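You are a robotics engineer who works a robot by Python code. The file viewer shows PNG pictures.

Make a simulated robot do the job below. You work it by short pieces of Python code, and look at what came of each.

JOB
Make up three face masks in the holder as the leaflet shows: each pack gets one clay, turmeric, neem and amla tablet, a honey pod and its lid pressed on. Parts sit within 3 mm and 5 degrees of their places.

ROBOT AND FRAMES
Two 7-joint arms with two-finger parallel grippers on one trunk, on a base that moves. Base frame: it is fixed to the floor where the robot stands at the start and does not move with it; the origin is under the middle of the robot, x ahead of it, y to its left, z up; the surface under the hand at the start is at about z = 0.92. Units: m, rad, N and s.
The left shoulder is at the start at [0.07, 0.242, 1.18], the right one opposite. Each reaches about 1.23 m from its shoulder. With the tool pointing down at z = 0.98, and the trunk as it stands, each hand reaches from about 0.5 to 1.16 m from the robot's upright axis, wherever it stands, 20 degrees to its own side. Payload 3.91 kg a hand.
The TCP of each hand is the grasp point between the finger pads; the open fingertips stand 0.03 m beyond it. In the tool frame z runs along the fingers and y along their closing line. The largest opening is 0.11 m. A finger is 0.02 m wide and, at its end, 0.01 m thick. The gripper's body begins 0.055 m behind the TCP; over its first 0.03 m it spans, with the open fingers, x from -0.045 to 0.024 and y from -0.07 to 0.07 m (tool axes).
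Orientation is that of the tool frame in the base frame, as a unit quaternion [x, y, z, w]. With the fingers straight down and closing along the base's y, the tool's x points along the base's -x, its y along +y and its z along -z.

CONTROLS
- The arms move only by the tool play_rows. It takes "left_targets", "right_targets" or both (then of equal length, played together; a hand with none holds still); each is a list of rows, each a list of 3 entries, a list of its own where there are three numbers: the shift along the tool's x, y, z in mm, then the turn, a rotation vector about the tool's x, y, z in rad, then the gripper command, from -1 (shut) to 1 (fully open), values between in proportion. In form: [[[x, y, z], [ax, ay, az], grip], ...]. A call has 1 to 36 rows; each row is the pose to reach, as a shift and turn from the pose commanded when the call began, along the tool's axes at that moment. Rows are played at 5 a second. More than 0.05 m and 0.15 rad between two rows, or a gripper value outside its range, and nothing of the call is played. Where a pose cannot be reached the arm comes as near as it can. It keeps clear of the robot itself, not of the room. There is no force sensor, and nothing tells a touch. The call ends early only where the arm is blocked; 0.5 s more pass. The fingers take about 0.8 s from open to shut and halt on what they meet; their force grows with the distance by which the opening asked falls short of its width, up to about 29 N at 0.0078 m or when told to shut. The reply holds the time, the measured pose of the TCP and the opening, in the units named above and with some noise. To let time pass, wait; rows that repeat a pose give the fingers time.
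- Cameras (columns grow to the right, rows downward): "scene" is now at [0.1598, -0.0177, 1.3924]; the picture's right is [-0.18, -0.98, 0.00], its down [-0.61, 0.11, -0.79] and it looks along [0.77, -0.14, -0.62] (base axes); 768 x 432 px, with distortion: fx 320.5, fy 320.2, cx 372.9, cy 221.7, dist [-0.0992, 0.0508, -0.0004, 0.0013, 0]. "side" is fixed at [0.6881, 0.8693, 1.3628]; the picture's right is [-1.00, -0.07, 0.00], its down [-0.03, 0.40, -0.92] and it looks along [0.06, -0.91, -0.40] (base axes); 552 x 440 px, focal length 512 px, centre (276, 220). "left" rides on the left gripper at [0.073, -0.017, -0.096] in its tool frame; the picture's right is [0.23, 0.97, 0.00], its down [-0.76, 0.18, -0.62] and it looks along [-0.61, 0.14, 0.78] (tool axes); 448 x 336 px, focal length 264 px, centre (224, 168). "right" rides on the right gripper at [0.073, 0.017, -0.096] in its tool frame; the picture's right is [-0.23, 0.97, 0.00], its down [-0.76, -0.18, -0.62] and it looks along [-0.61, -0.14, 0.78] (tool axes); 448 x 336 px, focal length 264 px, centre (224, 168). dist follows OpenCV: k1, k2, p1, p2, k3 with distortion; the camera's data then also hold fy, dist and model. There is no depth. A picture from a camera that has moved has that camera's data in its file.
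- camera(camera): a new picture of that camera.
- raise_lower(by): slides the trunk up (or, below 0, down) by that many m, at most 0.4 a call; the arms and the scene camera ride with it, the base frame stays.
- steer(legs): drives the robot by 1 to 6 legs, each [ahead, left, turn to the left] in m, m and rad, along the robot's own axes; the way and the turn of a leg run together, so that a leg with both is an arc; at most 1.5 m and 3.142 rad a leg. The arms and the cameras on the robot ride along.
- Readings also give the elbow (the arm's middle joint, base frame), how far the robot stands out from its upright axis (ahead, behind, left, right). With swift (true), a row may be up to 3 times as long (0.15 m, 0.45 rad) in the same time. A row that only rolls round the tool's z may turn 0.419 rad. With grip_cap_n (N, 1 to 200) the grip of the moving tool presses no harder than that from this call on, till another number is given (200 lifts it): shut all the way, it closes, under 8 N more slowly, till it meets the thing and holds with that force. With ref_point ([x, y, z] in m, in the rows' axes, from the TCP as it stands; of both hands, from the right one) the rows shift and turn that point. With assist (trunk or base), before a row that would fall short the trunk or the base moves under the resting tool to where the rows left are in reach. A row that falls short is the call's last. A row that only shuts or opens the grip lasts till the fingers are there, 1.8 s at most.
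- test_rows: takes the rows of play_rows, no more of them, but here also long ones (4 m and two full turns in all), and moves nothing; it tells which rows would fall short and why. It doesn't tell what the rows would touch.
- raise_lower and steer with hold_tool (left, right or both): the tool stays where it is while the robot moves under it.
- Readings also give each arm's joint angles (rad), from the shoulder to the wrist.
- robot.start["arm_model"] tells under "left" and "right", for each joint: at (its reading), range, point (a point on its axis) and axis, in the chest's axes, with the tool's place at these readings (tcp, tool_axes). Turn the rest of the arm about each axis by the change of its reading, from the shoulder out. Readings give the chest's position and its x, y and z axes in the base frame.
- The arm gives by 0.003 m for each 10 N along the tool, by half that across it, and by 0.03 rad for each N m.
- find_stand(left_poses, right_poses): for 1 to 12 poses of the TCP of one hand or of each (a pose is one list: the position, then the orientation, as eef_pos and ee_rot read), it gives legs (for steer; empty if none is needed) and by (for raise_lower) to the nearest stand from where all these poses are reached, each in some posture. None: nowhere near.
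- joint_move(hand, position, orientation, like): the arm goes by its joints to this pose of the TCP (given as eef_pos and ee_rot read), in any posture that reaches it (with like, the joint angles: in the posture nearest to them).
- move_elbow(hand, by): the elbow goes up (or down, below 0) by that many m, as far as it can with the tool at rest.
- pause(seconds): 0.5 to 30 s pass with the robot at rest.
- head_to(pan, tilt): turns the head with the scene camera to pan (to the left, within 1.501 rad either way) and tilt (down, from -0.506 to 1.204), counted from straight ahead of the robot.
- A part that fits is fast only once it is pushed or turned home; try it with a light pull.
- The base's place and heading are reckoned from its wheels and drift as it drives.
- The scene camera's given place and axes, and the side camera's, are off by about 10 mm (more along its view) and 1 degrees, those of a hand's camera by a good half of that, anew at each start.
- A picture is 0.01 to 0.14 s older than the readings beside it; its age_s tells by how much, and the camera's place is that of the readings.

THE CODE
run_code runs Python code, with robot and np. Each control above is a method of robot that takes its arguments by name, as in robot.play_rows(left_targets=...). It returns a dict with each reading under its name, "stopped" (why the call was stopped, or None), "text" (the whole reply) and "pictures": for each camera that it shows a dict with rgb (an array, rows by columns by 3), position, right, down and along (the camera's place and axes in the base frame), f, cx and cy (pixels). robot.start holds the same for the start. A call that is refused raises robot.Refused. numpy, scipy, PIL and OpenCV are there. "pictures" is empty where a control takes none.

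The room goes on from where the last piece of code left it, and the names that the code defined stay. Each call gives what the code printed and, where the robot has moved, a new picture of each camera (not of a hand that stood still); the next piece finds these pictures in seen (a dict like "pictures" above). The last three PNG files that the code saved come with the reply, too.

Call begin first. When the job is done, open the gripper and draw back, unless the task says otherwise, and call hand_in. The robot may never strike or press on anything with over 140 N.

Request:
begin()

```text
The code runs in /workdir/runs/start0.
t: 0.0
left_eef_pos: [0.5983, 0.2321, 1.2317]
left_ee_rot: [0.0, 1.0, 0.0, 0.0]
left_width: 0.1101
left_joint angles: [1.588, 0.911, -1.051, 2.126, -1.267, 2.011, -1.859]
left_elbow: [0.4263, 0.6516, 1.205]
right_eef_pos: [0.7513, -0.3253, 1.2102]
right_ee_rot: [0.001, 1.0, 0.001, -0.001]
right_width: 0.1099
right_joint angles: [1.552, 0.911, -1.1, 1.784, -1.489, 2.012, -2.255]
right_elbow: [0.4291, -0.6498, 1.1875]
trunk travel left (down, up): [-0.625, 0.315]
robot x, y, heading: [0.0001, -0.001, 0.004]
stands out: [0.818, 0.27, 0.742, 0.746]
chest position: [0.0105, 0.001, 1.1785]
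chest axes: [[1.0, 0.0, -0.0092], [0.0, 1.0, 0.0003], [0.0092, -0.0003, 1.0]]
head pan, tilt: [-0.176, 0.656]
at 0 s; pictures: scene, right, left, side
```

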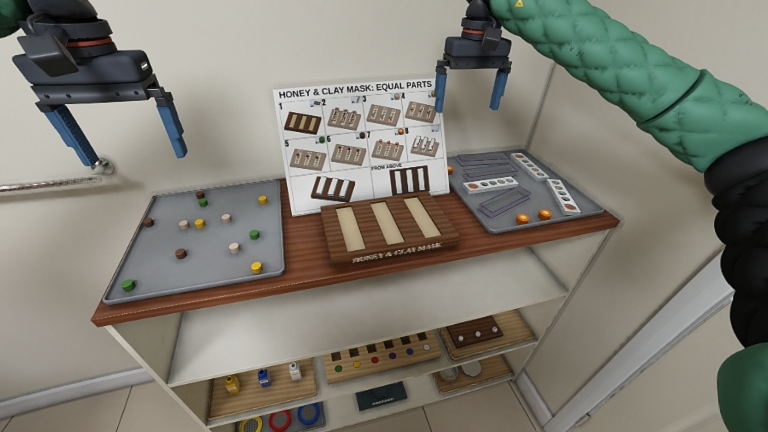

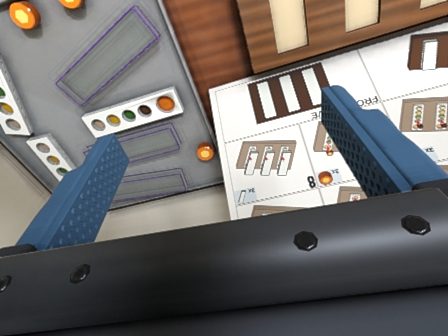

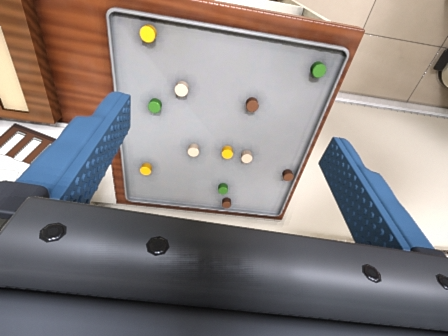

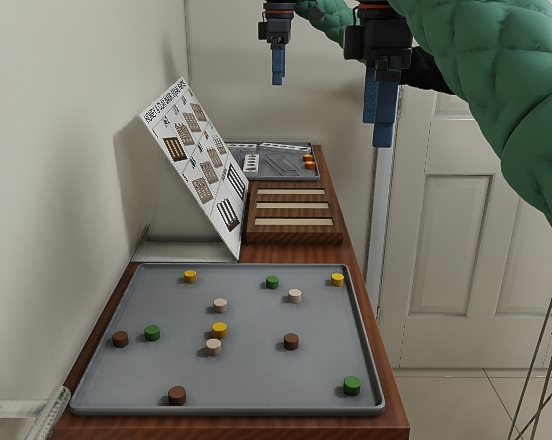

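```python
import cv2, json
from PIL import Image
print(robot.start.keys())
for k,v in robot.start.items():
    if k not in('pictures','text'): print(k,v)
for c,p in robot.start['pictures'].items():
    print(c,{k:(v if k!='rgb' else v.shape) for k,v in p.items()})
def crop(p,x0,y0,x1,y1,s,name,rot=0):
    im=p['rgb'] if isinstance(p,dict) else p
    im=im[y0:y1,x0:x1]
    im=cv2.resize(im,None,fx=s,fy=s,interpolation=cv2.INTER_CUBIC)
    if rot: im=np.rot90(im,rot)
    Image.fromarray(np.ascontiguousarray(im)).save(name)
P=robot.start['pictures']
crop(P['scene'],260,70,470,280,5,'a.png')
crop(P['scene'],430,130,640,250,6,'b.png')
```

```text
dict_keys(['stopped', 'text', 't', 'left_eef_pos', 'left_ee_rot', 'left_width', 'left_joint angles', 'left_elbow', 'right_eef_pos', 'right_ee_rot', 'right_width', 'right_joint angles', 'right_elbow', 'trunk travel left (down, up)', 'robot x, y, heading', 'stands out', 'chest position', 'chest axes', 'head pan, tilt', 'pictures', 'arm_model'])
stopped None
t 0.0
left_eef_pos [0.5983, 0.2321, 1.2317]
left_ee_rot [0.0, 1.0, 0.0, 0.0]
left_width 0.1101
left_joint angles [1.588, 0.911, -1.051, 2.126, -1.267, 2.011, -1.859]
left_elbow [0.4263, 0.6516, 1.205]
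right_eef_pos [0.7513, -0.3253, 1.2102]
right_ee_rot [0.001, 1.0, 0.001, -0.001]
right_width 0.1099
right_joint angles [1.552, 0.911, -1.1, 1.784, -1.489, 2.012, -2.255]
right_elbow [0.4291, -0.6498, 1.1875]
trunk travel left (down, up) [-0.625, 0.315]
robot x, y, heading [0.0001, -0.001, 0.004]
stands out [0.818, 0.27, 0.742, 0.746]
chest position [0.0105, 0.001, 1.1785]
chest axes [[1.0, 0.0, -0.0092], [0.0, 1.0, 0.0003], [0.0092, -0.0003, 1.0]]
head pan, tilt [-0.176, 0.656]
arm_model {'left': {'at': [1.58825, 0.91176, -1.05016, 2.12511, -1.26781, 2.01044, -1.8579], 'range': [[-1.15192, 2.96706], [-0.40143, 2.56563], [-2.56563, 2.56563], [0.03491, 2.51327], [-2.86234, 2.86234], [-2.00713, 2.00713], [-3.00197, 3.00197]], 'point': [[0.0591, 0.1562, 0.0012], [0.0591, 0.2429, 0.0012], [0.1584, 0.3711, 0.0038], [0.4151, 0.6507, 0.0291], [0.4874, 0.5267, 0.1084], [0.5721, 0.2321, 0.2543], [0.573, 0.2321, 0.1993]], 'axis': [[0.0, -1.0, 0.0003], [-0.0267, 0.0003, 0.9996], [-0.6121, -0.7906, -0.0161], [0.4163, -0.3049, -0.8566], [-0.2494, 0.8677, -0.43], [0.9588, 0.2838, 0.0166], [-0.0173, 0.0, 0.9999]], 'slides': [False, False, False, False, False, False, False], 'tcp': [0.5753, 0.2321, 0.0644], 'tool_axes': [[-0.9999, -0.0006, -0.0173], [-0.0006, 1.0, 0.0], [0.0173, 0.0, -0.9999]]}, 'right': {'at': [1.55142, 0.91193, -1.10043, 1.78355, -1.48807, 2.01289, -2.25549], 'range': [[-1.15192, 2.96706], [-0.40143, 2.56563], [-2.56563, 2.56563], [0.03491, 2.51327], [-2.86234, 2.86234], [-2.00713, 2.00713], [-3.00197, 3.00197]], 'point': [[0.0591, -0.1555, 0.0013], [0.0591, -0.2421, 0.0014], [0.1584, -0.3704, 0.0004], [0.4165, -0.6495, 0.0147], [0.5344, -0.562, 0.0878], [0.7259, -0.3242, 0.2361], [0.7269, -0.3242, 0.1812]], 'axis': [[0.0, -1.0, 0.0003], [-0.0102, -0.0003, -0.9999], [0.6122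, -0.7907, -0.006], [-0.3493, -0.2772, 0.8951], [0.5641, 0.7005, 0.4371], [-0.7745, 0.6324, -0.0141], [0.0174, -0.0009, -0.9998]], 'slides': [False, False, False, False, False, False, False], 'tcp': [0.7292, -0.3243, 0.0462], 'tool_axes': [[-0.9998, 0.0, -0.0174], [0.0, 1.0, -0.0009], [0.0174, -0.0009, -0.9998]]}}
scene {'position': array([ 0.1598, -0.0177,  1.3924]), 'right': array([-0.1752, -0.9845,  0.0013]), 'down': array([-0.6081,  0.1071, -0.7866]), 'along': array([ 0.7743, -0.1386, -0.6174]), 'f': 320.5, 'cx': 372.9, 'cy': 221.7, 'fy': 320.2, 'dist': array([-0.0992,  0.0508, -0.0004,  0.0013,  0.    ]), 'model': 'radial', 'age_s': 0.036, 'rgb': (432, 768, 3)}
right {'position': array([ 0.678 , -0.3081,  1.3061]), 'right': array([ 2.285e-01,  9.735e-01, -1.000e-04]), 'down': array([ 0.7611, -0.1785,  0.6235]), 'along': array([ 0.607 , -0.1425, -0.7818]), 'f': 263.7, 'cx': 224.0, 'cy': 168.0, 'age_s': 0.02, 'rgb': (336, 448, 3)}
left {'position': array([0.5255, 0.2142, 1.3287]), 'right': array([-0.2269,  0.9739,  0.0021]), 'down': array([0.7626, 0.1762, 0.6223]), 'along': array([ 0.6057,  0.1428, -0.7828]), 'f': 263.7, 'cx': 224.0, 'cy': 168.0, 'age_s': 0.042, 'rgb': (336, 448, 3)}
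side {'position': array([0.6881, 0.8693, 1.3628]), 'right': array([-0.9976, -0.0689,  0.    ]), 'down': array([-0.0275,  0.3983, -0.9168]), 'along': array([ 0.0632, -0.9147, -0.3993]), 'f': 512.3, 'cx': 276.0, 'cy': 220.0, 'age_s': 0.027, 'rgb': (440, 552, 3)}
at 0 s; pictures: a.png, b.png
```

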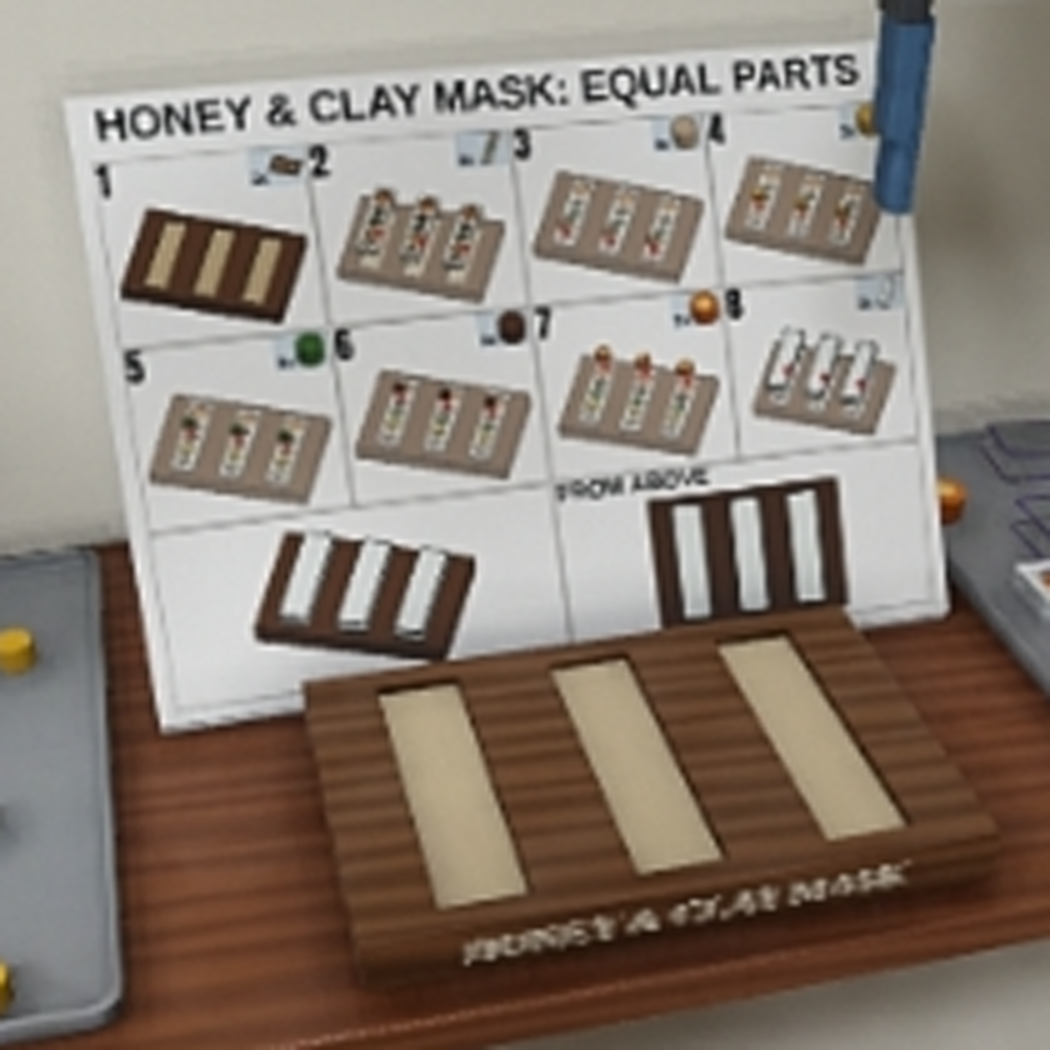

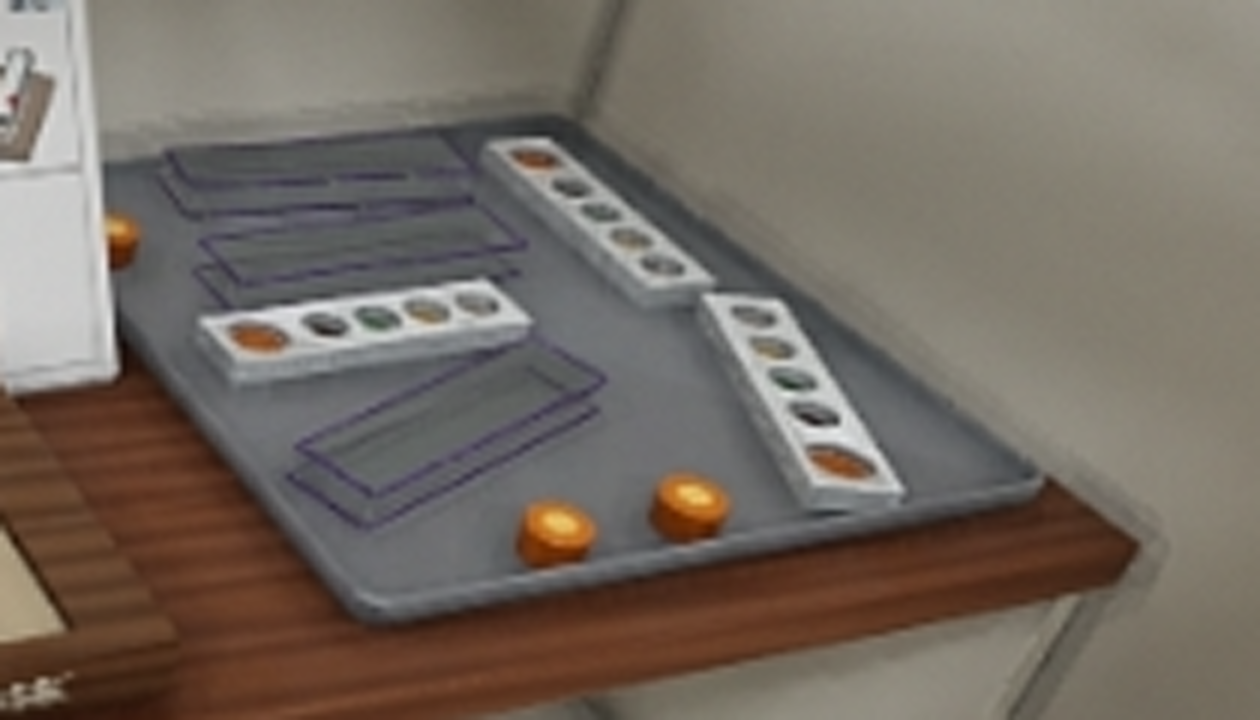

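```python
from scipy.spatial.transform import Rotation as Rot, Slerp
from scipy.optimize import least_squares
np.set_printoptions(precision=4,suppress=True,linewidth=160)
def ray(p,u,v):
    if 'dist' in p:
        K=np.array([[p['f'],0,p['cx']],[0,p.get('fy',p['f']),p['cy']],[0,0,1.]])
        x,y=cv2.undistortPoints(np.array([[[u,v]]],float),K,np.array(p['dist']))[0,0]
    else:
        x=(u-p['cx'])/p['f'];y=(v-p['cy'])/p['f']
    d=np.array(p['along'])+x*np.array(p['right'])+y*np.array(p['down'])
    return np.array(p['position']),d/np.linalg.norm(d)
def onz(p,u,v,z):
    o,d=ray(p,u,v);return o+d*(z-o[2])/d[2]
def proj(p,X):
    X=np.atleast_2d(X)-p['position']
    x=X@p['right'];y=X@p['down'];z=X@p['along']
    x=x/z;y=y/z
    if 'dist' in p:
        k1,k2,p1,p2,k3=p['dist'];r=x*x+y*y;f=1+k1*r+k2*r*r+k3*r**3
        x,y=x*f+2*p1*x*y+p2*(r+2*x*x),y*f+p1*(r+2*y*y)+2*p2*x*y
    return np.c_[p['cx']+p['f']*x,p['cy']+p.get('fy',p['f'])*y]
def tri(obs):
    A=np.zeros((3,3));b=np.zeros(3)
    for p,u,v in obs:
        o,d=ray(p,u,v);M=np.eye(3)-np.outer(d,d);A+=M;b+=M@o
    return np.linalg.solve(A,b)
S=P['scene']
print('tablet yellow',tri([(S,257,266),(P['left'],148,34),(P['side'],337,277)]))
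print('tablet green',tri([(S,128,284),(P['left'],319,70),(P['side'],352,382)]))
for n,(u,v) in dict(hBL=(320.5,206.5),hBR=(429,191.5),hFR=(459,236),hFL=(331,255)).items(): print(n,onz(S,u,v,0.95))
for n,(u,v) in dict(trFL=(490,232),trFR=(603,211),trBR=(523,149),pod1=(523,217),pod2=(545,213),pod3=(449,169),leafBL=(292.5,216),leafBR=(449.5,192),tabFR=(620,220),tabFL=(92,318)).items(): print(n,onz(S,u,v,0.93))
print('leafTL',tri([(S,273,90),(P['side'],139,114)]))
print('leafBL',tri([(S,292.5,216),(P['side'],238,261)]))
print('holderFL',tri([(S,331,255),(P['side'],342,232)]))
print('holderBL',tri([(S,320.5,206.5),(P['side'],247,232)]))
```

```text
tablet yellow [0.6322 0.1311 0.9376]
tablet green [0.6243 0.3779 0.936 ]
hBL [ 0.7942 -0.0041  0.95  ]
hBR [ 0.8128 -0.2798  0.95  ]
hFR [ 0.6342 -0.2889  0.95  ]
hFL [ 0.6238 -0.0166  0.95  ]
trFL [ 0.6561 -0.3767  0.93  ]
trFR [ 0.6814 -0.705   0.93  ]
trBR [ 1.0455 -0.6938  0.93  ]
pod1 [ 0.6946 -0.4837  0.93  ]
pod2 [ 0.6999 -0.5484  0.93  ]
pod3 [ 0.9514 -0.3899  0.93  ]
leafBL [0.7952 0.0652 0.93  ]
leafBR [ 0.8307 -0.3452  0.93  ]
tabFR [ 0.6408 -0.7198  0.93  ]
tabFL [0.5557 0.4115 0.93  ]
leafTL [0.9583 0.0778 1.1878]
leafBL [0.8092 0.0652 0.9254]
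holderFL [ 0.6229 -0.0173  0.9532]
holderBL [ 0.8013 -0.0053  0.9504]
at 0 s; pictures: none, as the robot has not moved
```

```python
print('floor corner',onz(S,521,372,0),onz(S,560,425,0), onz(S,10,415,0), onz(S,150,380,0))
r=robot.head_to(pan=-0.9,tilt=0.6)
print(r['text'])
A=robot.camera(camera='scene')['pictures']['scene']
Image.fromarray(A['rgb']).save('a.png')
r=robot.head_to(pan=-1.4,tilt=0.75)
B=robot.camera(camera='scene')['pictures']['scene']
Image.fromarray(B['rgb']).save('b.png')
r=robot.head_to(pan=-0.2,tilt=0.55)
```

```text
floor corner [ 0.7101 -0.7938  0.    ] [ 0.4801 -0.8341  0.    ] [0.9175 1.3311 0.    ] [0.9541 0.8473 0.    ]
t: 1.5
left_eef_pos: [0.5987, 0.232, 1.2313]
left_ee_rot: [0.0, 1.0, 0.001, 0.0]
left_width: 0.1101
left_joint angles: [1.588, 0.911, -1.051, 2.124, -1.269, 2.011, -1.859]
left_elbow: [0.4296, 0.6508, 1.2043]
right_eef_pos: [0.751, -0.3257, 1.2101]
right_ee_rot: [0.001, 1.0, 0.001, -0.001]
right_width: 0.1099
right_joint angles: [1.552, 0.913, -1.1, 1.784, -1.487, 2.014, -2.255]
right_elbow: [0.4276, -0.6521, 1.1901]
trunk travel left (down, up): [-0.625, 0.315]
robot x, y, heading: [0.0001, -0.001, 0.004]
stands out: [0.818, 0.27, 0.741, 0.747]
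chest position: [0.0105, 0.001, 1.1785]
chest axes: [[1.0, 0.0, -0.0092], [0.0, 1.0, 0.0003], [0.0092, -0.0003, 1.0]]
head pan, tilt: [-0.899, 0.6]
at 5 s; pictures: scene, side, a.png, b.png
```

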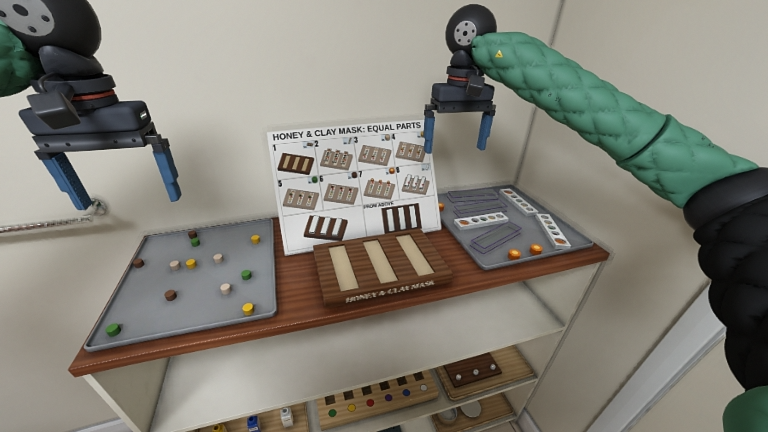

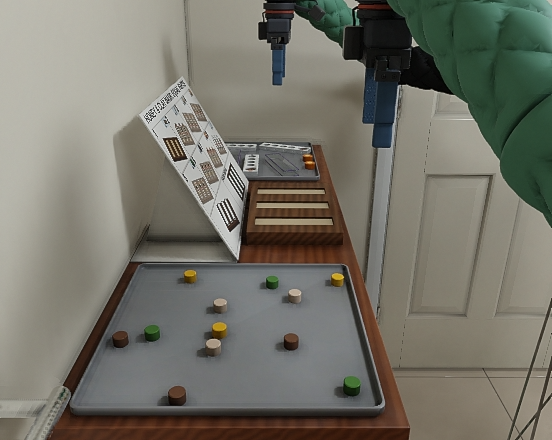

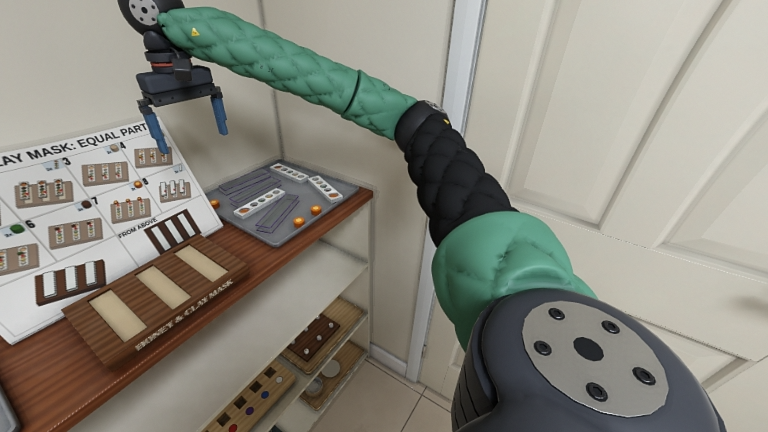

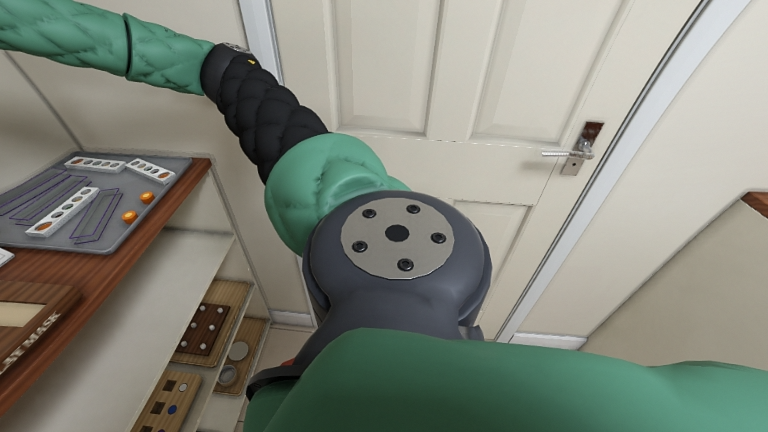

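```python
for p,pts in ((A,[(405,378),(368,357),(450,397)]),(B,[(272,323),(312,328),(512,342),(578,351)])):
    for u,v in pts: print(onz(p,u,v,0))
print('corner',tri([(A,278,150),(B,78,149)]), tri([(A,374,189),(B,211,158),(S,620,220)]))
print('handle',onz(B,545,153,1.0))
AM=robot.start['arm_model']
def fk(hand,q,chest,axes):
    m=AM[hand];T=np.eye(4);pts=[]
    for i in range(7):
        a=np.array(m['axis'][i]);a/=np.linalg.norm(a);p=np.array(m['point'][i])
        pts.append(T[:3,:3]@p+T[:3,3])
        R=Rot.from_rotvec(a*(q[i]-m['at'][i])).as_matrix()
        Ti=np.eye(4);Ti[:3,:3]=R;Ti[:3,3]=p-R@p
        T=T@Ti
    C=np.array(axes).T
    tcp=C@(T[:3,:3]@np.array(m['tcp'])+T[:3,3])+chest
    R=C@T[:3,:3]@np.array(m['tool_axes']).T
    return tcp,R,np.array([C@p+chest for p in pts])
s=robot.start
print(fk('right',s['right_joint angles'],np.array(s['chest position']),s['chest axes']))
print(fk('left',s['left_joint angles'],np.array(s['chest position']),s['chest axes']))
import inspect
print([m for m in dir(robot) if not m.startswith('_')])
```

```text
[ 0.4804 -0.7761  0.    ]
[ 0.6796 -0.7542  0.    ]
[ 0.2764 -0.824   0.    ]
[ 0.6729 -0.7646  0.    ]
[ 0.4765 -0.7766  0.    ]
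[-0.4505 -0.8651  0.    ]
[-0.749  -0.8672  0.    ]
corner [ 1.116  -0.7571  0.9163] [ 0.7504 -0.8788  0.8317]
handle [-0.2152 -0.8067  1.    ]
(array([ 0.7403, -0.3225,  1.2185]), array([[-0.9999, -0.0005,  0.0105],
       [-0.0004,  1.    , -0.0003],
       [-0.0105, -0.0003, -0.9999]]), array([[ 0.0696, -0.1545,  1.1792],
       [ 0.0696, -0.2411,  1.1793],
       [ 0.169 , -0.3693,  1.1774],
       [ 0.4275, -0.6482,  1.1894],
       [ 0.5459, -0.5606,  1.2616],
       [ 0.7383, -0.3226,  1.4084],
       [ 0.7389, -0.3225,  1.3535]]))
(array([0.5859, 0.2326, 1.2371]), array([[-1.0001,  0.0024,  0.0066],
       [ 0.0024,  1.    ,  0.0015],
       [-0.0066,  0.0015, -1.0001]]), array([[0.0696, 0.1572, 1.1792],
       [0.0696, 0.2439, 1.1792],
       [0.169 , 0.372 , 1.1809],
       [0.4262, 0.6514, 1.2039],
       [0.4991, 0.5272, 1.2823],
       [0.5848, 0.2323, 1.427 ],
       [0.5851, 0.2324, 1.372 ]]))
['Refused', 'start']
at 5 s; pictures: none, as the robot has not moved
```

```python
ST={}
def upd(r):
    for k,v in r.items():
        if k not in('pictures','text'): ST[k]=v
    if r.get('stopped'): print('STOPPED',r['stopped'])
    return r
r=upd(robot.raise_lower(by=0.15))
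r=upd(robot.steer(legs=[[0.06,0.16,0.0]]))
print(r['text'])
r=robot.camera(camera='right');print(r.keys())
```

```text
t: 9.0
left_eef_pos: [0.6608, 0.3938, 1.3818]
left_ee_rot: [-0.002, 1.0, 0.0, -0.001]
left_width: 0.1101
left_joint angles: [1.588, 0.913, -1.049, 2.128, -1.264, 2.011, -1.855]
left_elbow: [0.488, 0.8114, 1.3551]
right_eef_pos: [0.8161, -0.1633, 1.3609]
right_ee_rot: [-0.002, 1.0, -0.001, -0.002]
right_width: 0.1099
right_joint angles: [1.55, 0.913, -1.098, 1.785, -1.487, 2.014, -2.253]
right_elbow: [0.4917, -0.489, 1.3388]
trunk travel left (down, up): [-0.775, 0.165]
robot x, y, heading: [0.0603, 0.1592, 0.005]
stands out: [0.819, 0.27, 0.744, 0.745]
chest position: [0.0757, 0.1597, 1.3287]
chest axes: [[0.9999, 0.0035, -0.0099], [-0.0035, 1.0, -0.0008], [0.0099, 0.0009, 1.0]]
head pan, tilt: [-0.201, 0.55]
dict_keys(['stopped', 'text', 'taken', 'pictures'])
at 9 s; pictures: scene, right, left, side
```

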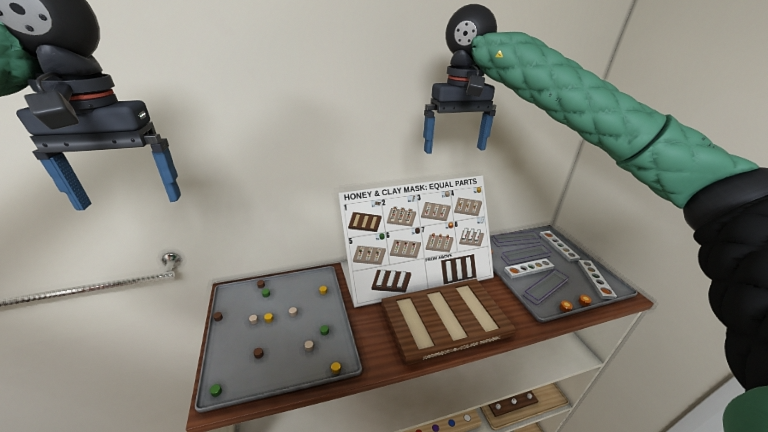

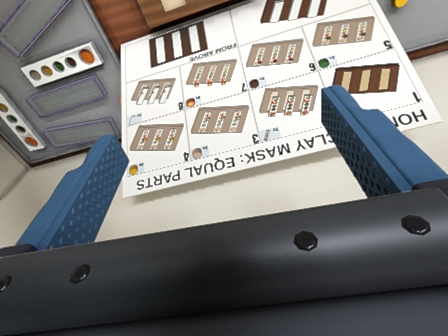

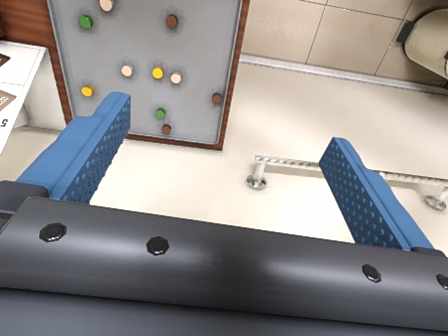

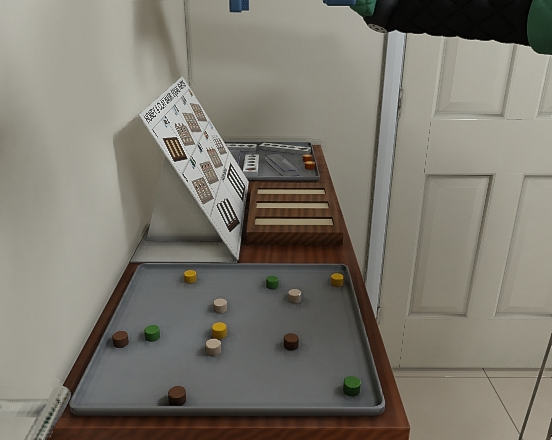

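```python
R0=Rot.from_quat([0,1,0,0])
def ori(yaw=0,pitch=0,roll=0):
    # yaw about base z (deg); pitch>0: fingers point forward (in yawed frame); roll about forward axis
    return Rot.from_euler('z',yaw,degrees=True)*Rot.from_euler('x',roll,degrees=True)*Rot.from_euler('y',-pitch,degrees=True)*R0
def cur(h): return np.array(ST[h+'_eef_pos']),Rot.from_quat(ST[h+'_ee_rot'])
GR={'left':1.0,'right':1.0}
def gw(w): return float(np.clip(2*w/0.11-1,-1,1))
def mkrows(h,wps,g=None,v=0.035,w=0.12,base=None,ease=True):
    p0,r0=base if base is not None else cur(h)
    g=GR[h] if g is None else g
    rows=[];pa,ra=p0,r0
    for pb,rb in wps:
        pb=np.array(pb,float); rb=ra if rb is None else rb
        d=np.linalg.norm(pb-pa);dr=(ra.inv()*rb).as_rotvec();a=np.linalg.norm(dr)
        n=max(1,int(np.ceil(max(d/v,a/w))))
        for i in range(1,n+1):
            s=i/n
            p=pa+(pb-pa)*s;r=ra*Rot.from_rotvec(dr*s)
            rows.append([(r0.inv().apply(p-p0)*1000).tolist(),(r0.inv()*r).as_rotvec().tolist(),g])
        pa,ra=pb,rb
    return rows
def test(h,wps,v=0.3,w=0.8):
    r=robot.test_rows(**{h+'_targets':mkrows(h,wps,v=v,w=w)});print(r['text']);return r
def show(h):
    p,r=cur(h)
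    e=(r*R0.inv()).as_euler('ZXY',degrees=True)
    print(h,p,'yaw,roll,pitch',np.round([e[0],e[1],-e[2]],2),'w',ST[h+'_width'],'elbow',ST[h+'_elbow'],'q',ST[h+'_joint angles'])
def go(h,wps,g=None,v=0.035,w=0.12,quiet=False,**kw):
    if g is not None: GR[h]=g
    rows=mkrows(h,wps,v=v,w=w)
    assert len(rows)<=36,len(rows)
    r=upd(robot.play_rows(**{h+'_targets':rows},**kw))
    if not quiet: show(h)
    return r
def pic(c):
    return robot.camera(camera=c)['pictures'][c]
for nm,wp in dict(farpack=([0.97,-0.62,0.96],ori(0)),nearpack=([0.74,-0.64,0.96],ori(0)),nearpack180=([0.74,-0.64,0.96],ori(-90)),farlid=([1.0,-0.5,0.96],ori(90)),farlid2=([1.0,-0.5,0.96],ori(-90)),slotL=([0.64,-0.06,0.98],ori(4))).items():
    print(nm);test('right',[([0.75,-0.3,1.15],ori(0)),wp])
```

```text
farpack
right hand would fall short: row 3 (row 3: joint 7 at its end (1 is at the shoulder); short by 0.132 m and 0.0 rad; another posture of the arm reaches the last pose; with assist the robot looks for a place from which the rows are in reach)
nearpack
right hand would fall short: row 3 (row 3: joint 7 at its end (1 is at the shoulder); short by 0.057 m and 0.0 rad; another posture of the arm reaches the last pose; with assist the robot looks for a place from which the rows are in reach)
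nearpack180
every row is in reach
farlid
right hand would fall short: row 2, 3 (row 2: joint 7 at its end (1 is at the shoulder); short by 0.089 m and 0.384 rad; another posture of the arm reaches the last pose; with assist the robot looks for a place from which the rows are in reach)
farlid2
every row is in reach
slotL
every row is in reach
at 9 s; pictures: scene, side
```

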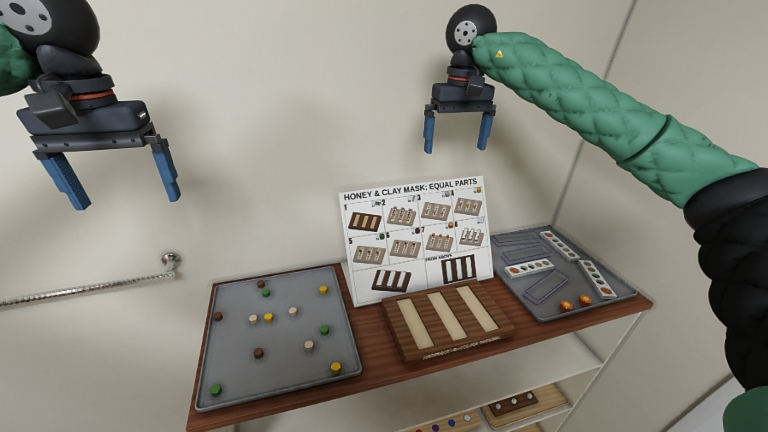

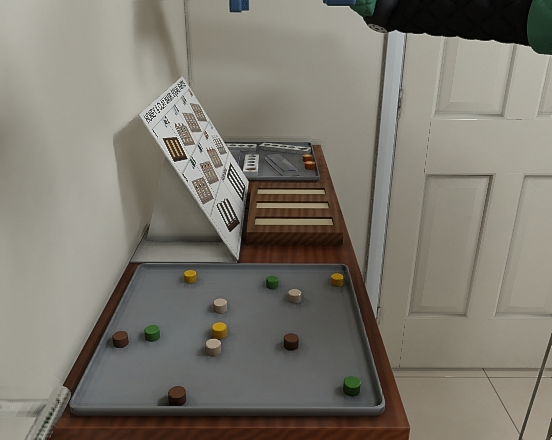

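```python
def sv(p,name,s=3,rot=2):
    crop(p,0,0,10000,10000,s,name,rot)
go('right',[([0.84,-0.06,1.21],ori(5,35))])
L1=pic('right');sv(L1,'a.png')
go('right',[([0.85,-0.22,1.21],ori(5,35))])
L2=pic('right');sv(L2,'b.png')
go('right',[([0.78,-0.15,1.11],ori(5,35))])
L3=pic('right');sv(L3,'c.png')
```

```text
right [ 0.8389 -0.0615  1.2118] yaw,roll,pitch [ 4.93  0.01 35.06] w 0.1099 elbow [0.4805, -0.5019, 1.2879] q [1.389, 0.944, -1.278, 2.093, -2.124, 1.431, -2.103]
right [ 0.8494 -0.2199  1.2069] yaw,roll,pitch [ 4.93  0.01 35.06] w 0.1099 elbow [0.3705, -0.5721, 1.2971] q [1.34, 1.176, -1.23, 2.026, -2.021, 1.271, -2.36]
right [ 0.7782 -0.1504  1.1116] yaw,roll,pitch [ 4.93  0.01 35.06] w 0.1099 elbow [0.3699, -0.5665, 1.2649] q [1.222, 1.164, -1.311, 2.206, -2.234, 1.248, -2.124]
at 15 s; pictures: scene, right, side, a.png, b.png, c.png
```

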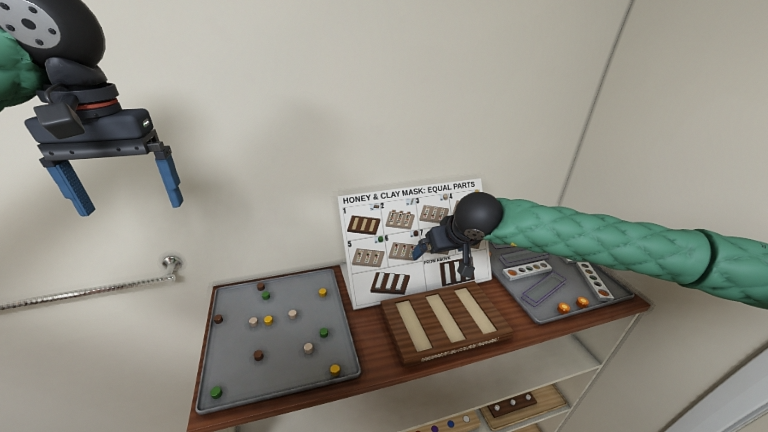

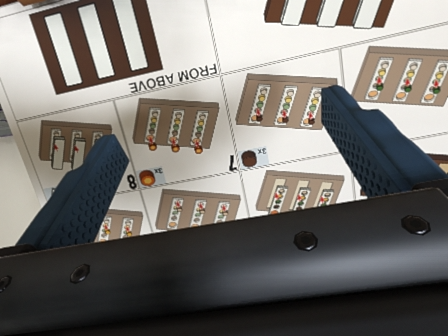

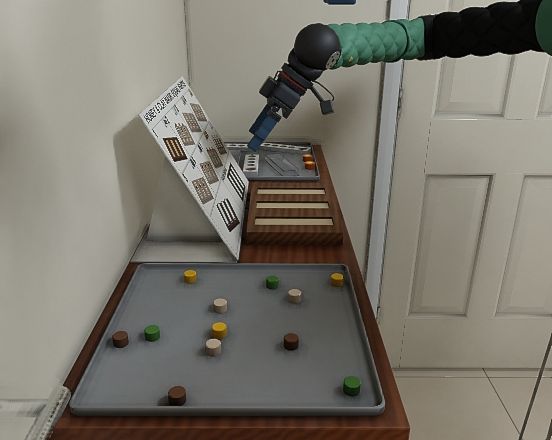

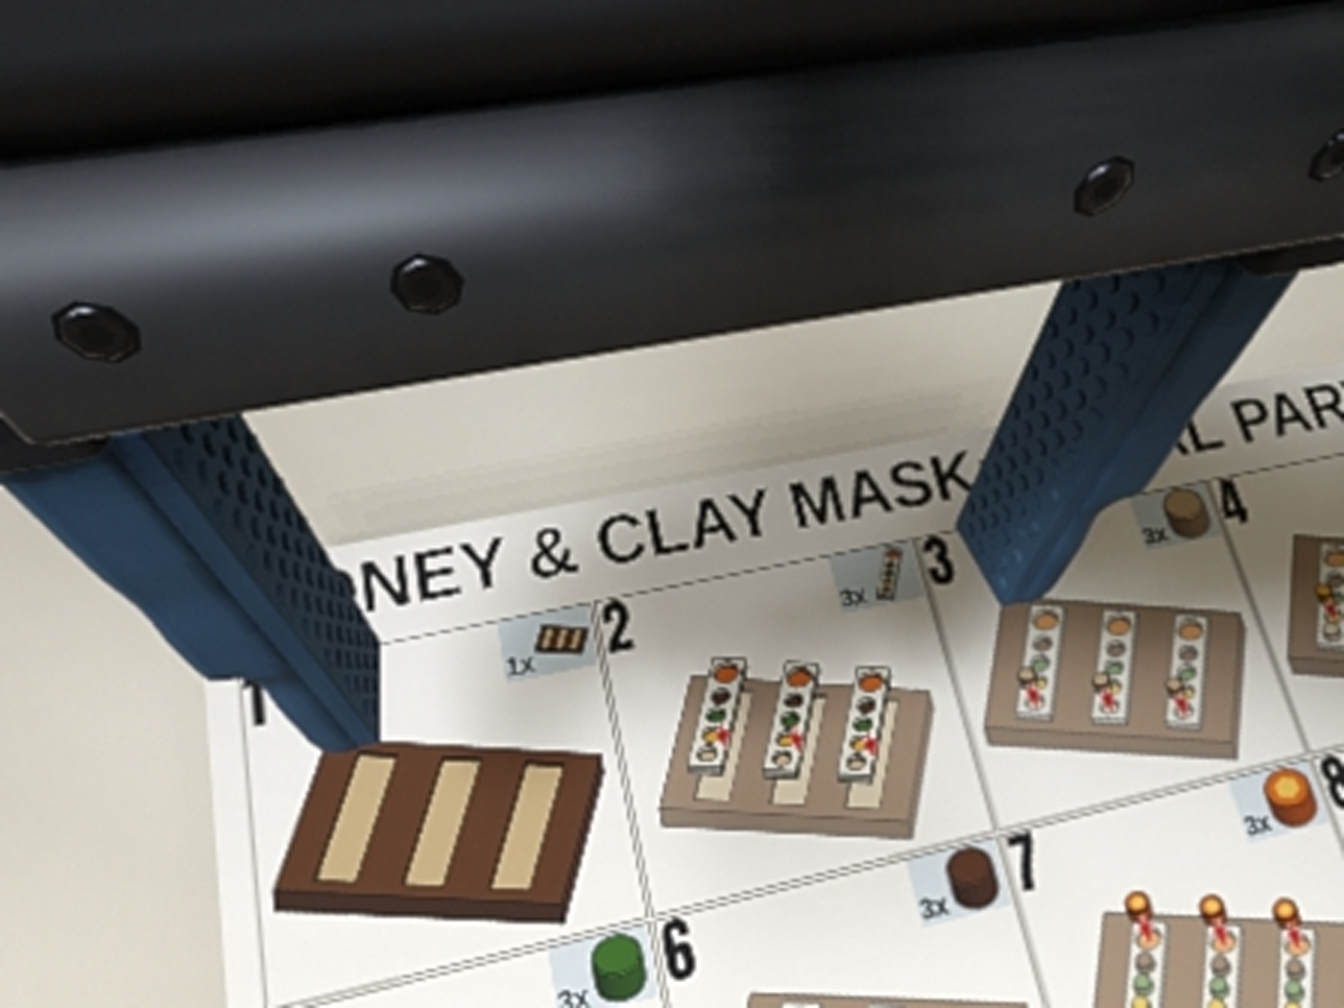

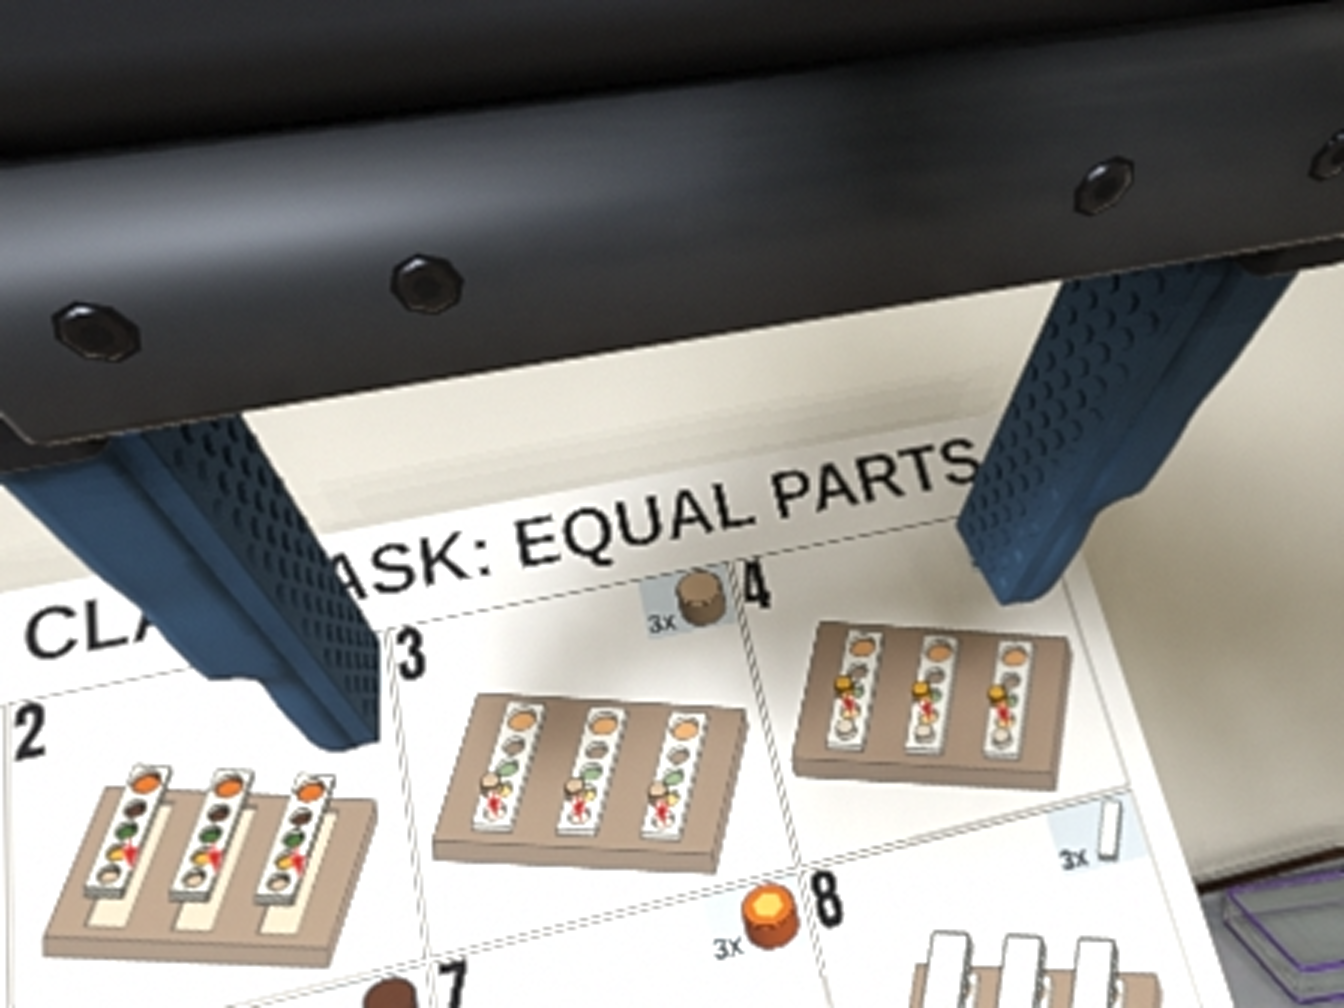

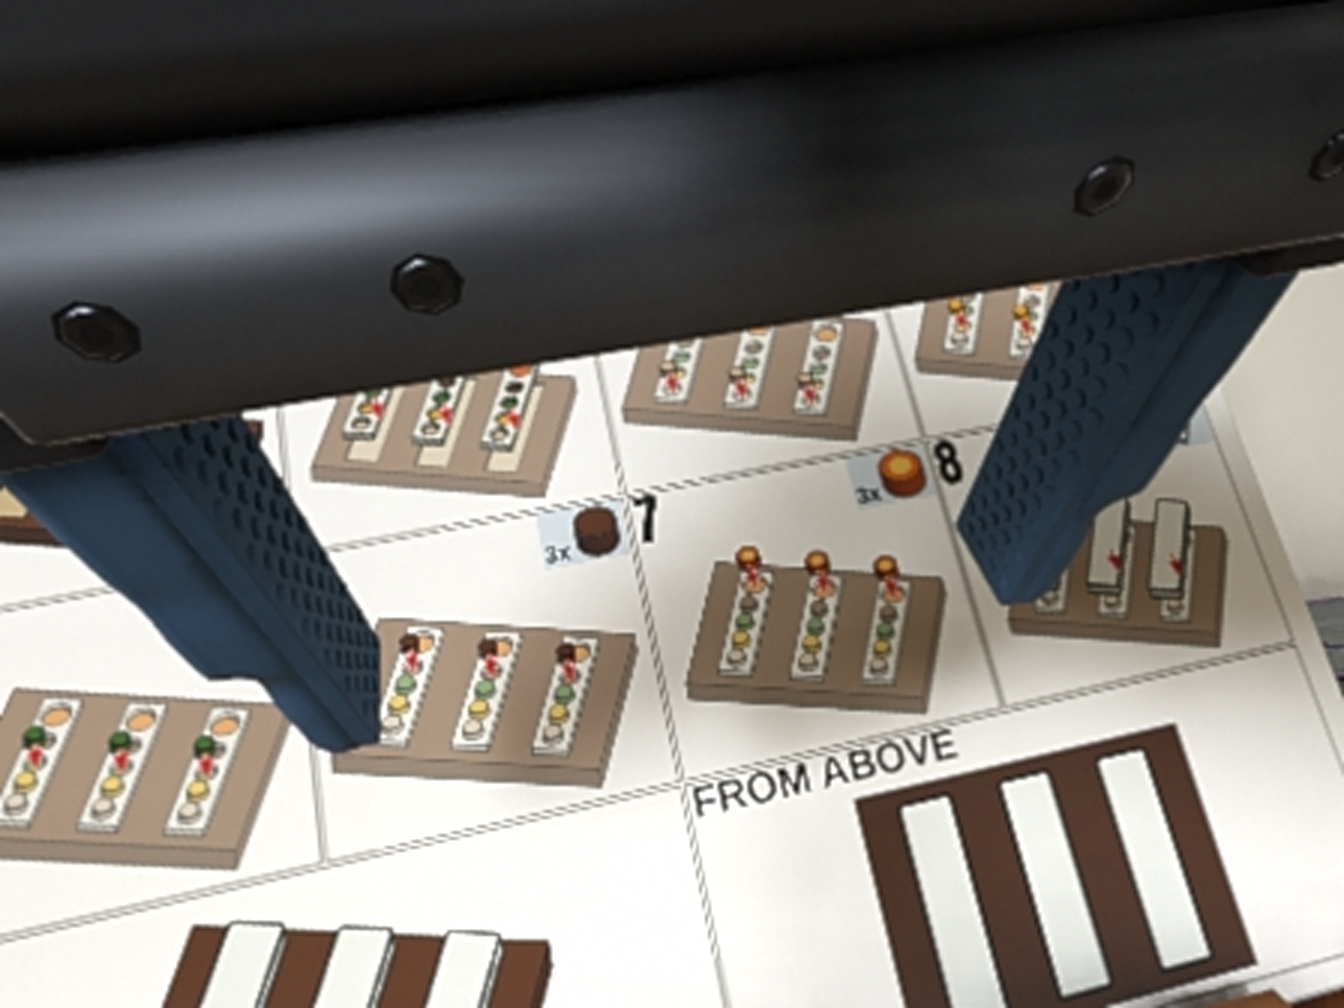

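```python
ps=[pic('right') for i in range(8)]
for k in('position','right','down','along'):
    a=np.array([p[k] for p in ps]);print(k,a.mean(0),a.std(0)*1000)
rs=[upd(robot.pause(seconds=0.5)) for i in range(5)]
for r in rs: print(r['right_eef_pos'],r['right_ee_rot'],r['right_width'],r['chest position'],r['robot x, y, heading'])
go('right',[([0.74,-0.15,1.10],ori(4,0))])
H1=pic('right');sv(H1,'a.png')
```

```text
position [ 0.6625 -0.1442  1.1475] [0. 0. 0.]
right [0.1009 0.9864 0.13  ] [0. 0. 0.]
down [ 0.2794 -0.1534  0.9478] [0. 0. 0.]
along [ 0.9548 -0.0593 -0.291 ] [0. 0. 0.]
[0.7785, -0.1501, 1.1117] [-0.041, 0.953, 0.013, 0.301] 0.1099 [0.0729, 0.1577, 1.3379] [0.0602, 0.1589, 0.005]
[0.7785, -0.1501, 1.1117] [-0.041, 0.953, 0.013, 0.301] 0.1099 [0.0729, 0.1577, 1.3379] [0.0602, 0.1589, 0.005]
[0.7785, -0.1501, 1.1117] [-0.041, 0.953, 0.013, 0.301] 0.1099 [0.0729, 0.1577, 1.3379] [0.0602, 0.1589, 0.005]
[0.7785, -0.1501, 1.1117] [-0.041, 0.953, 0.013, 0.301] 0.1099 [0.0729, 0.1577, 1.3379] [0.0602, 0.1589, 0.005]
[0.7785, -0.1501, 1.1117] [-0.041, 0.953, 0.013, 0.301] 0.1099 [0.0729, 0.1577, 1.3379] [0.0602, 0.1589, 0.005]
right [ 0.7412 -0.1496  1.0988] yaw,roll,pitch [ 4.13  0.   -0.11] w 0.1099 elbow [0.4198, -0.5384, 1.2732] q [1.314, 1.07, -1.342, 2.054, -1.684, 1.625, -2.243]
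at 20 s; pictures: scene, right, side, a.png
```

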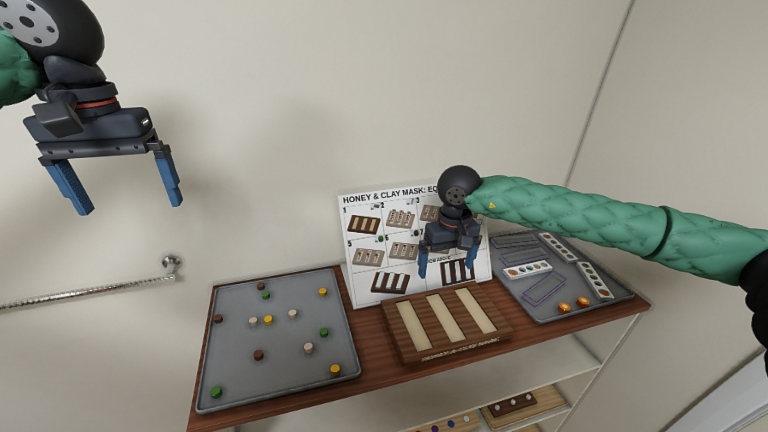

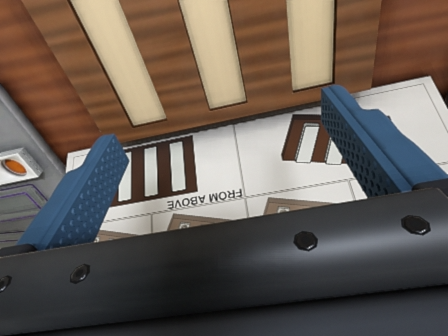

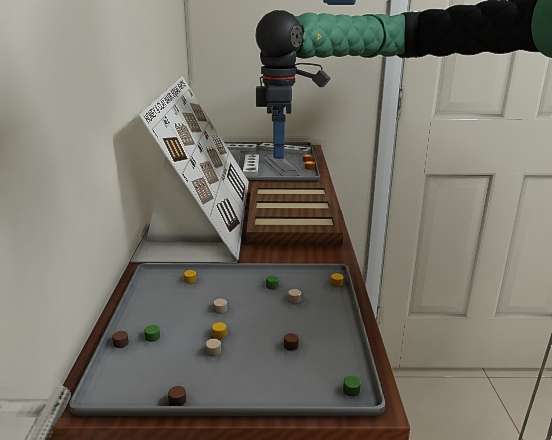

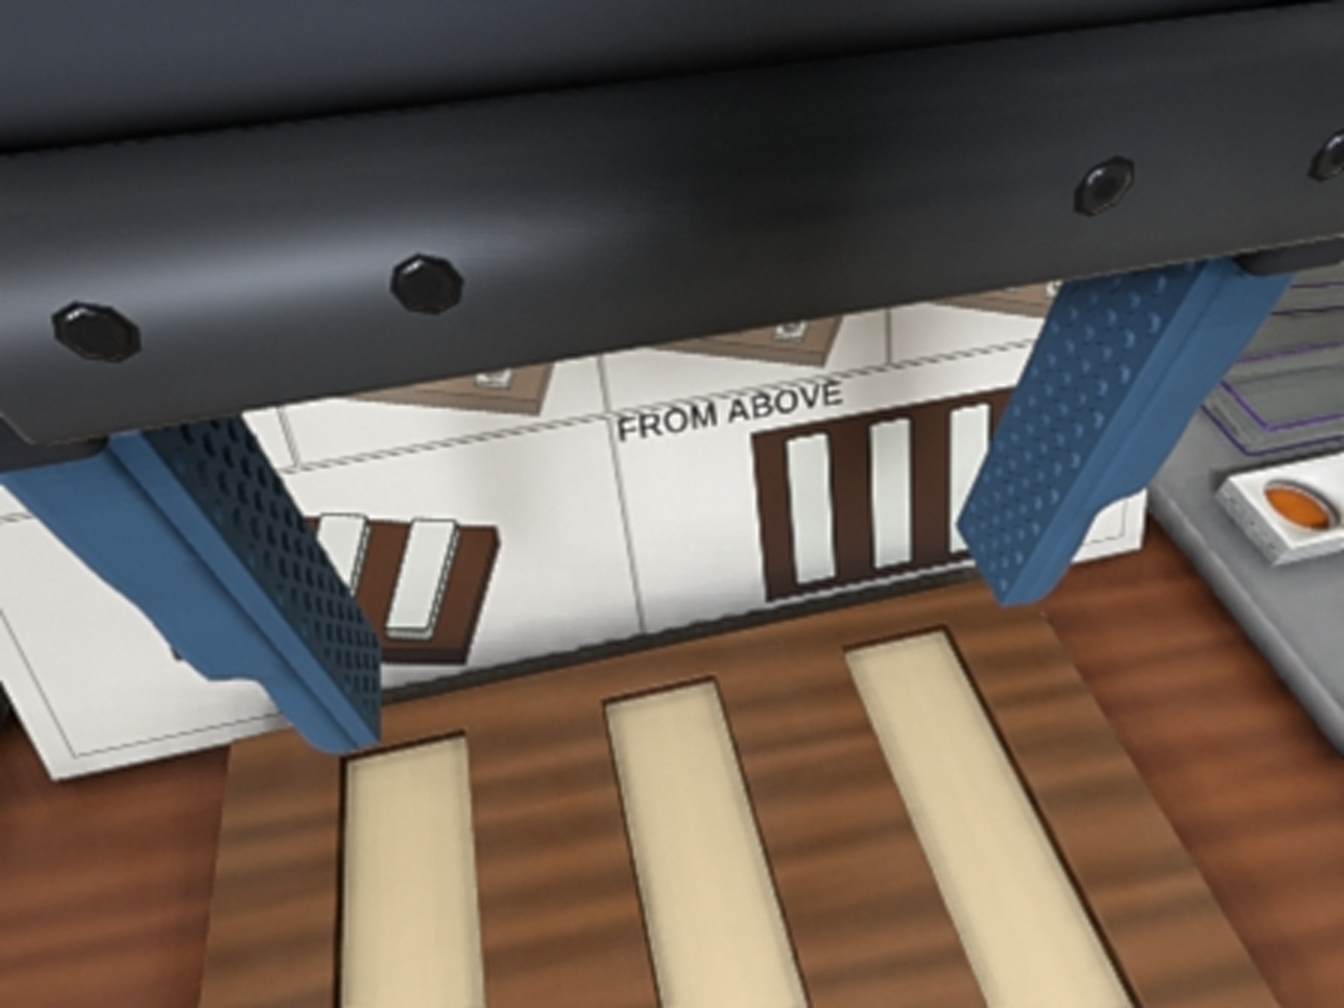

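```python
def camR(p):
    M=np.c_[p['right'],p['down'],p['along']];return Rot.from_matrix(M)
def snap(h):
    p=pic(h);p=dict(p);p['tcp'],p['rot']=cur(h);p['hand']=h;p['w']=ST[h+'_width'];p['q']=ST[h+'_joint angles'];return p
NOM={}
for h in('left','right'):
    p=P[h];t=np.array(s[h+'_eef_pos']);r=Rot.from_quat(s[h+'_ee_rot'])
    NOM[h]=(r.inv().apply(p['position']-t),r.inv()*camR(p));print(h,NOM[h][0],NOM[h][1].as_matrix().T)
def lookat(h,T,r,d,uv=(224,85)):
    c,Rc=NOM[h]
    v=np.array([(uv[0]-224)/263.7,(uv[1]-168)/263.7,1]);v/=np.linalg.norm(v)
    return np.array(T)-r.apply(c+d*Rc.apply(v))
LN=np.array([-0.866,-0.07,0.497]);LP=np.array([0.812,0.065,0.925])
T=[0.875,-0.15,1.02]
views=[(5,35,0,0.3),(-30,35,0,0.3),(-55,25,0,0.3),(-30,5,0,0.3),(5,5,0,0.32),(30,15,0,0.3),(30,40,0,0.3),(10,50,0,0.3),(5,30,25,0.3),(5,30,-25,0.3),(-20,20,-25,0.28),(-10,20,25,0.28),(5,25,0,0.38),(0,25,0,0.26)]
W=[]
for y,pt,ro,d in views:
    r=ori(y,pt,ro);t=lookat('right',T,r,d);W.append((t,r))
    tip=t+r.apply([0,0,0.03])
    print(t,round((tip-LP)@LN,3),round(tip[2],3))
```

```text
left [ 0.0728 -0.0179 -0.097 ] [[ 0.2269  0.9739 -0.0021]
 [-0.7627  0.1763 -0.6223]
 [-0.6057  0.1428  0.7828]]
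right [ 0.0735  0.0172 -0.0957] [[-0.2265  0.974   0.0016]
 [-0.7602 -0.1758 -0.6254]
 [-0.6089 -0.1429  0.7803]]
[ 0.7429 -0.1537  1.1522] 0.161 1.128
[ 0.7647 -0.0773  1.1522] 0.139 1.128
[ 0.8201 -0.0579  1.1731] 0.106 1.146
[ 0.8372 -0.1192  1.2004] 0.111 1.171
[ 0.8176 -0.1455  1.2183] 0.139 1.188
[ 0.8029 -0.1826  1.1893] 0.136 1.16
[ 0.7473 -0.2147  1.1402] 0.156 1.117
[ 0.7145 -0.1704  1.1135] 0.165 1.094
[ 0.7602 -0.2137  1.153 ] 0.153 1.129
[ 0.7497 -0.0931  1.1464] 0.15 1.123
[ 0.8228 -0.0591  1.1503] 0.095 1.125
[ 0.7862 -0.1916  1.1555] 0.131 1.13
[ 0.7104 -0.1499  1.2287] 0.229 1.202
[ 0.7966 -0.1455  1.1452] 0.113 1.118
at 20 s; pictures: none, as the robot has not moved
```

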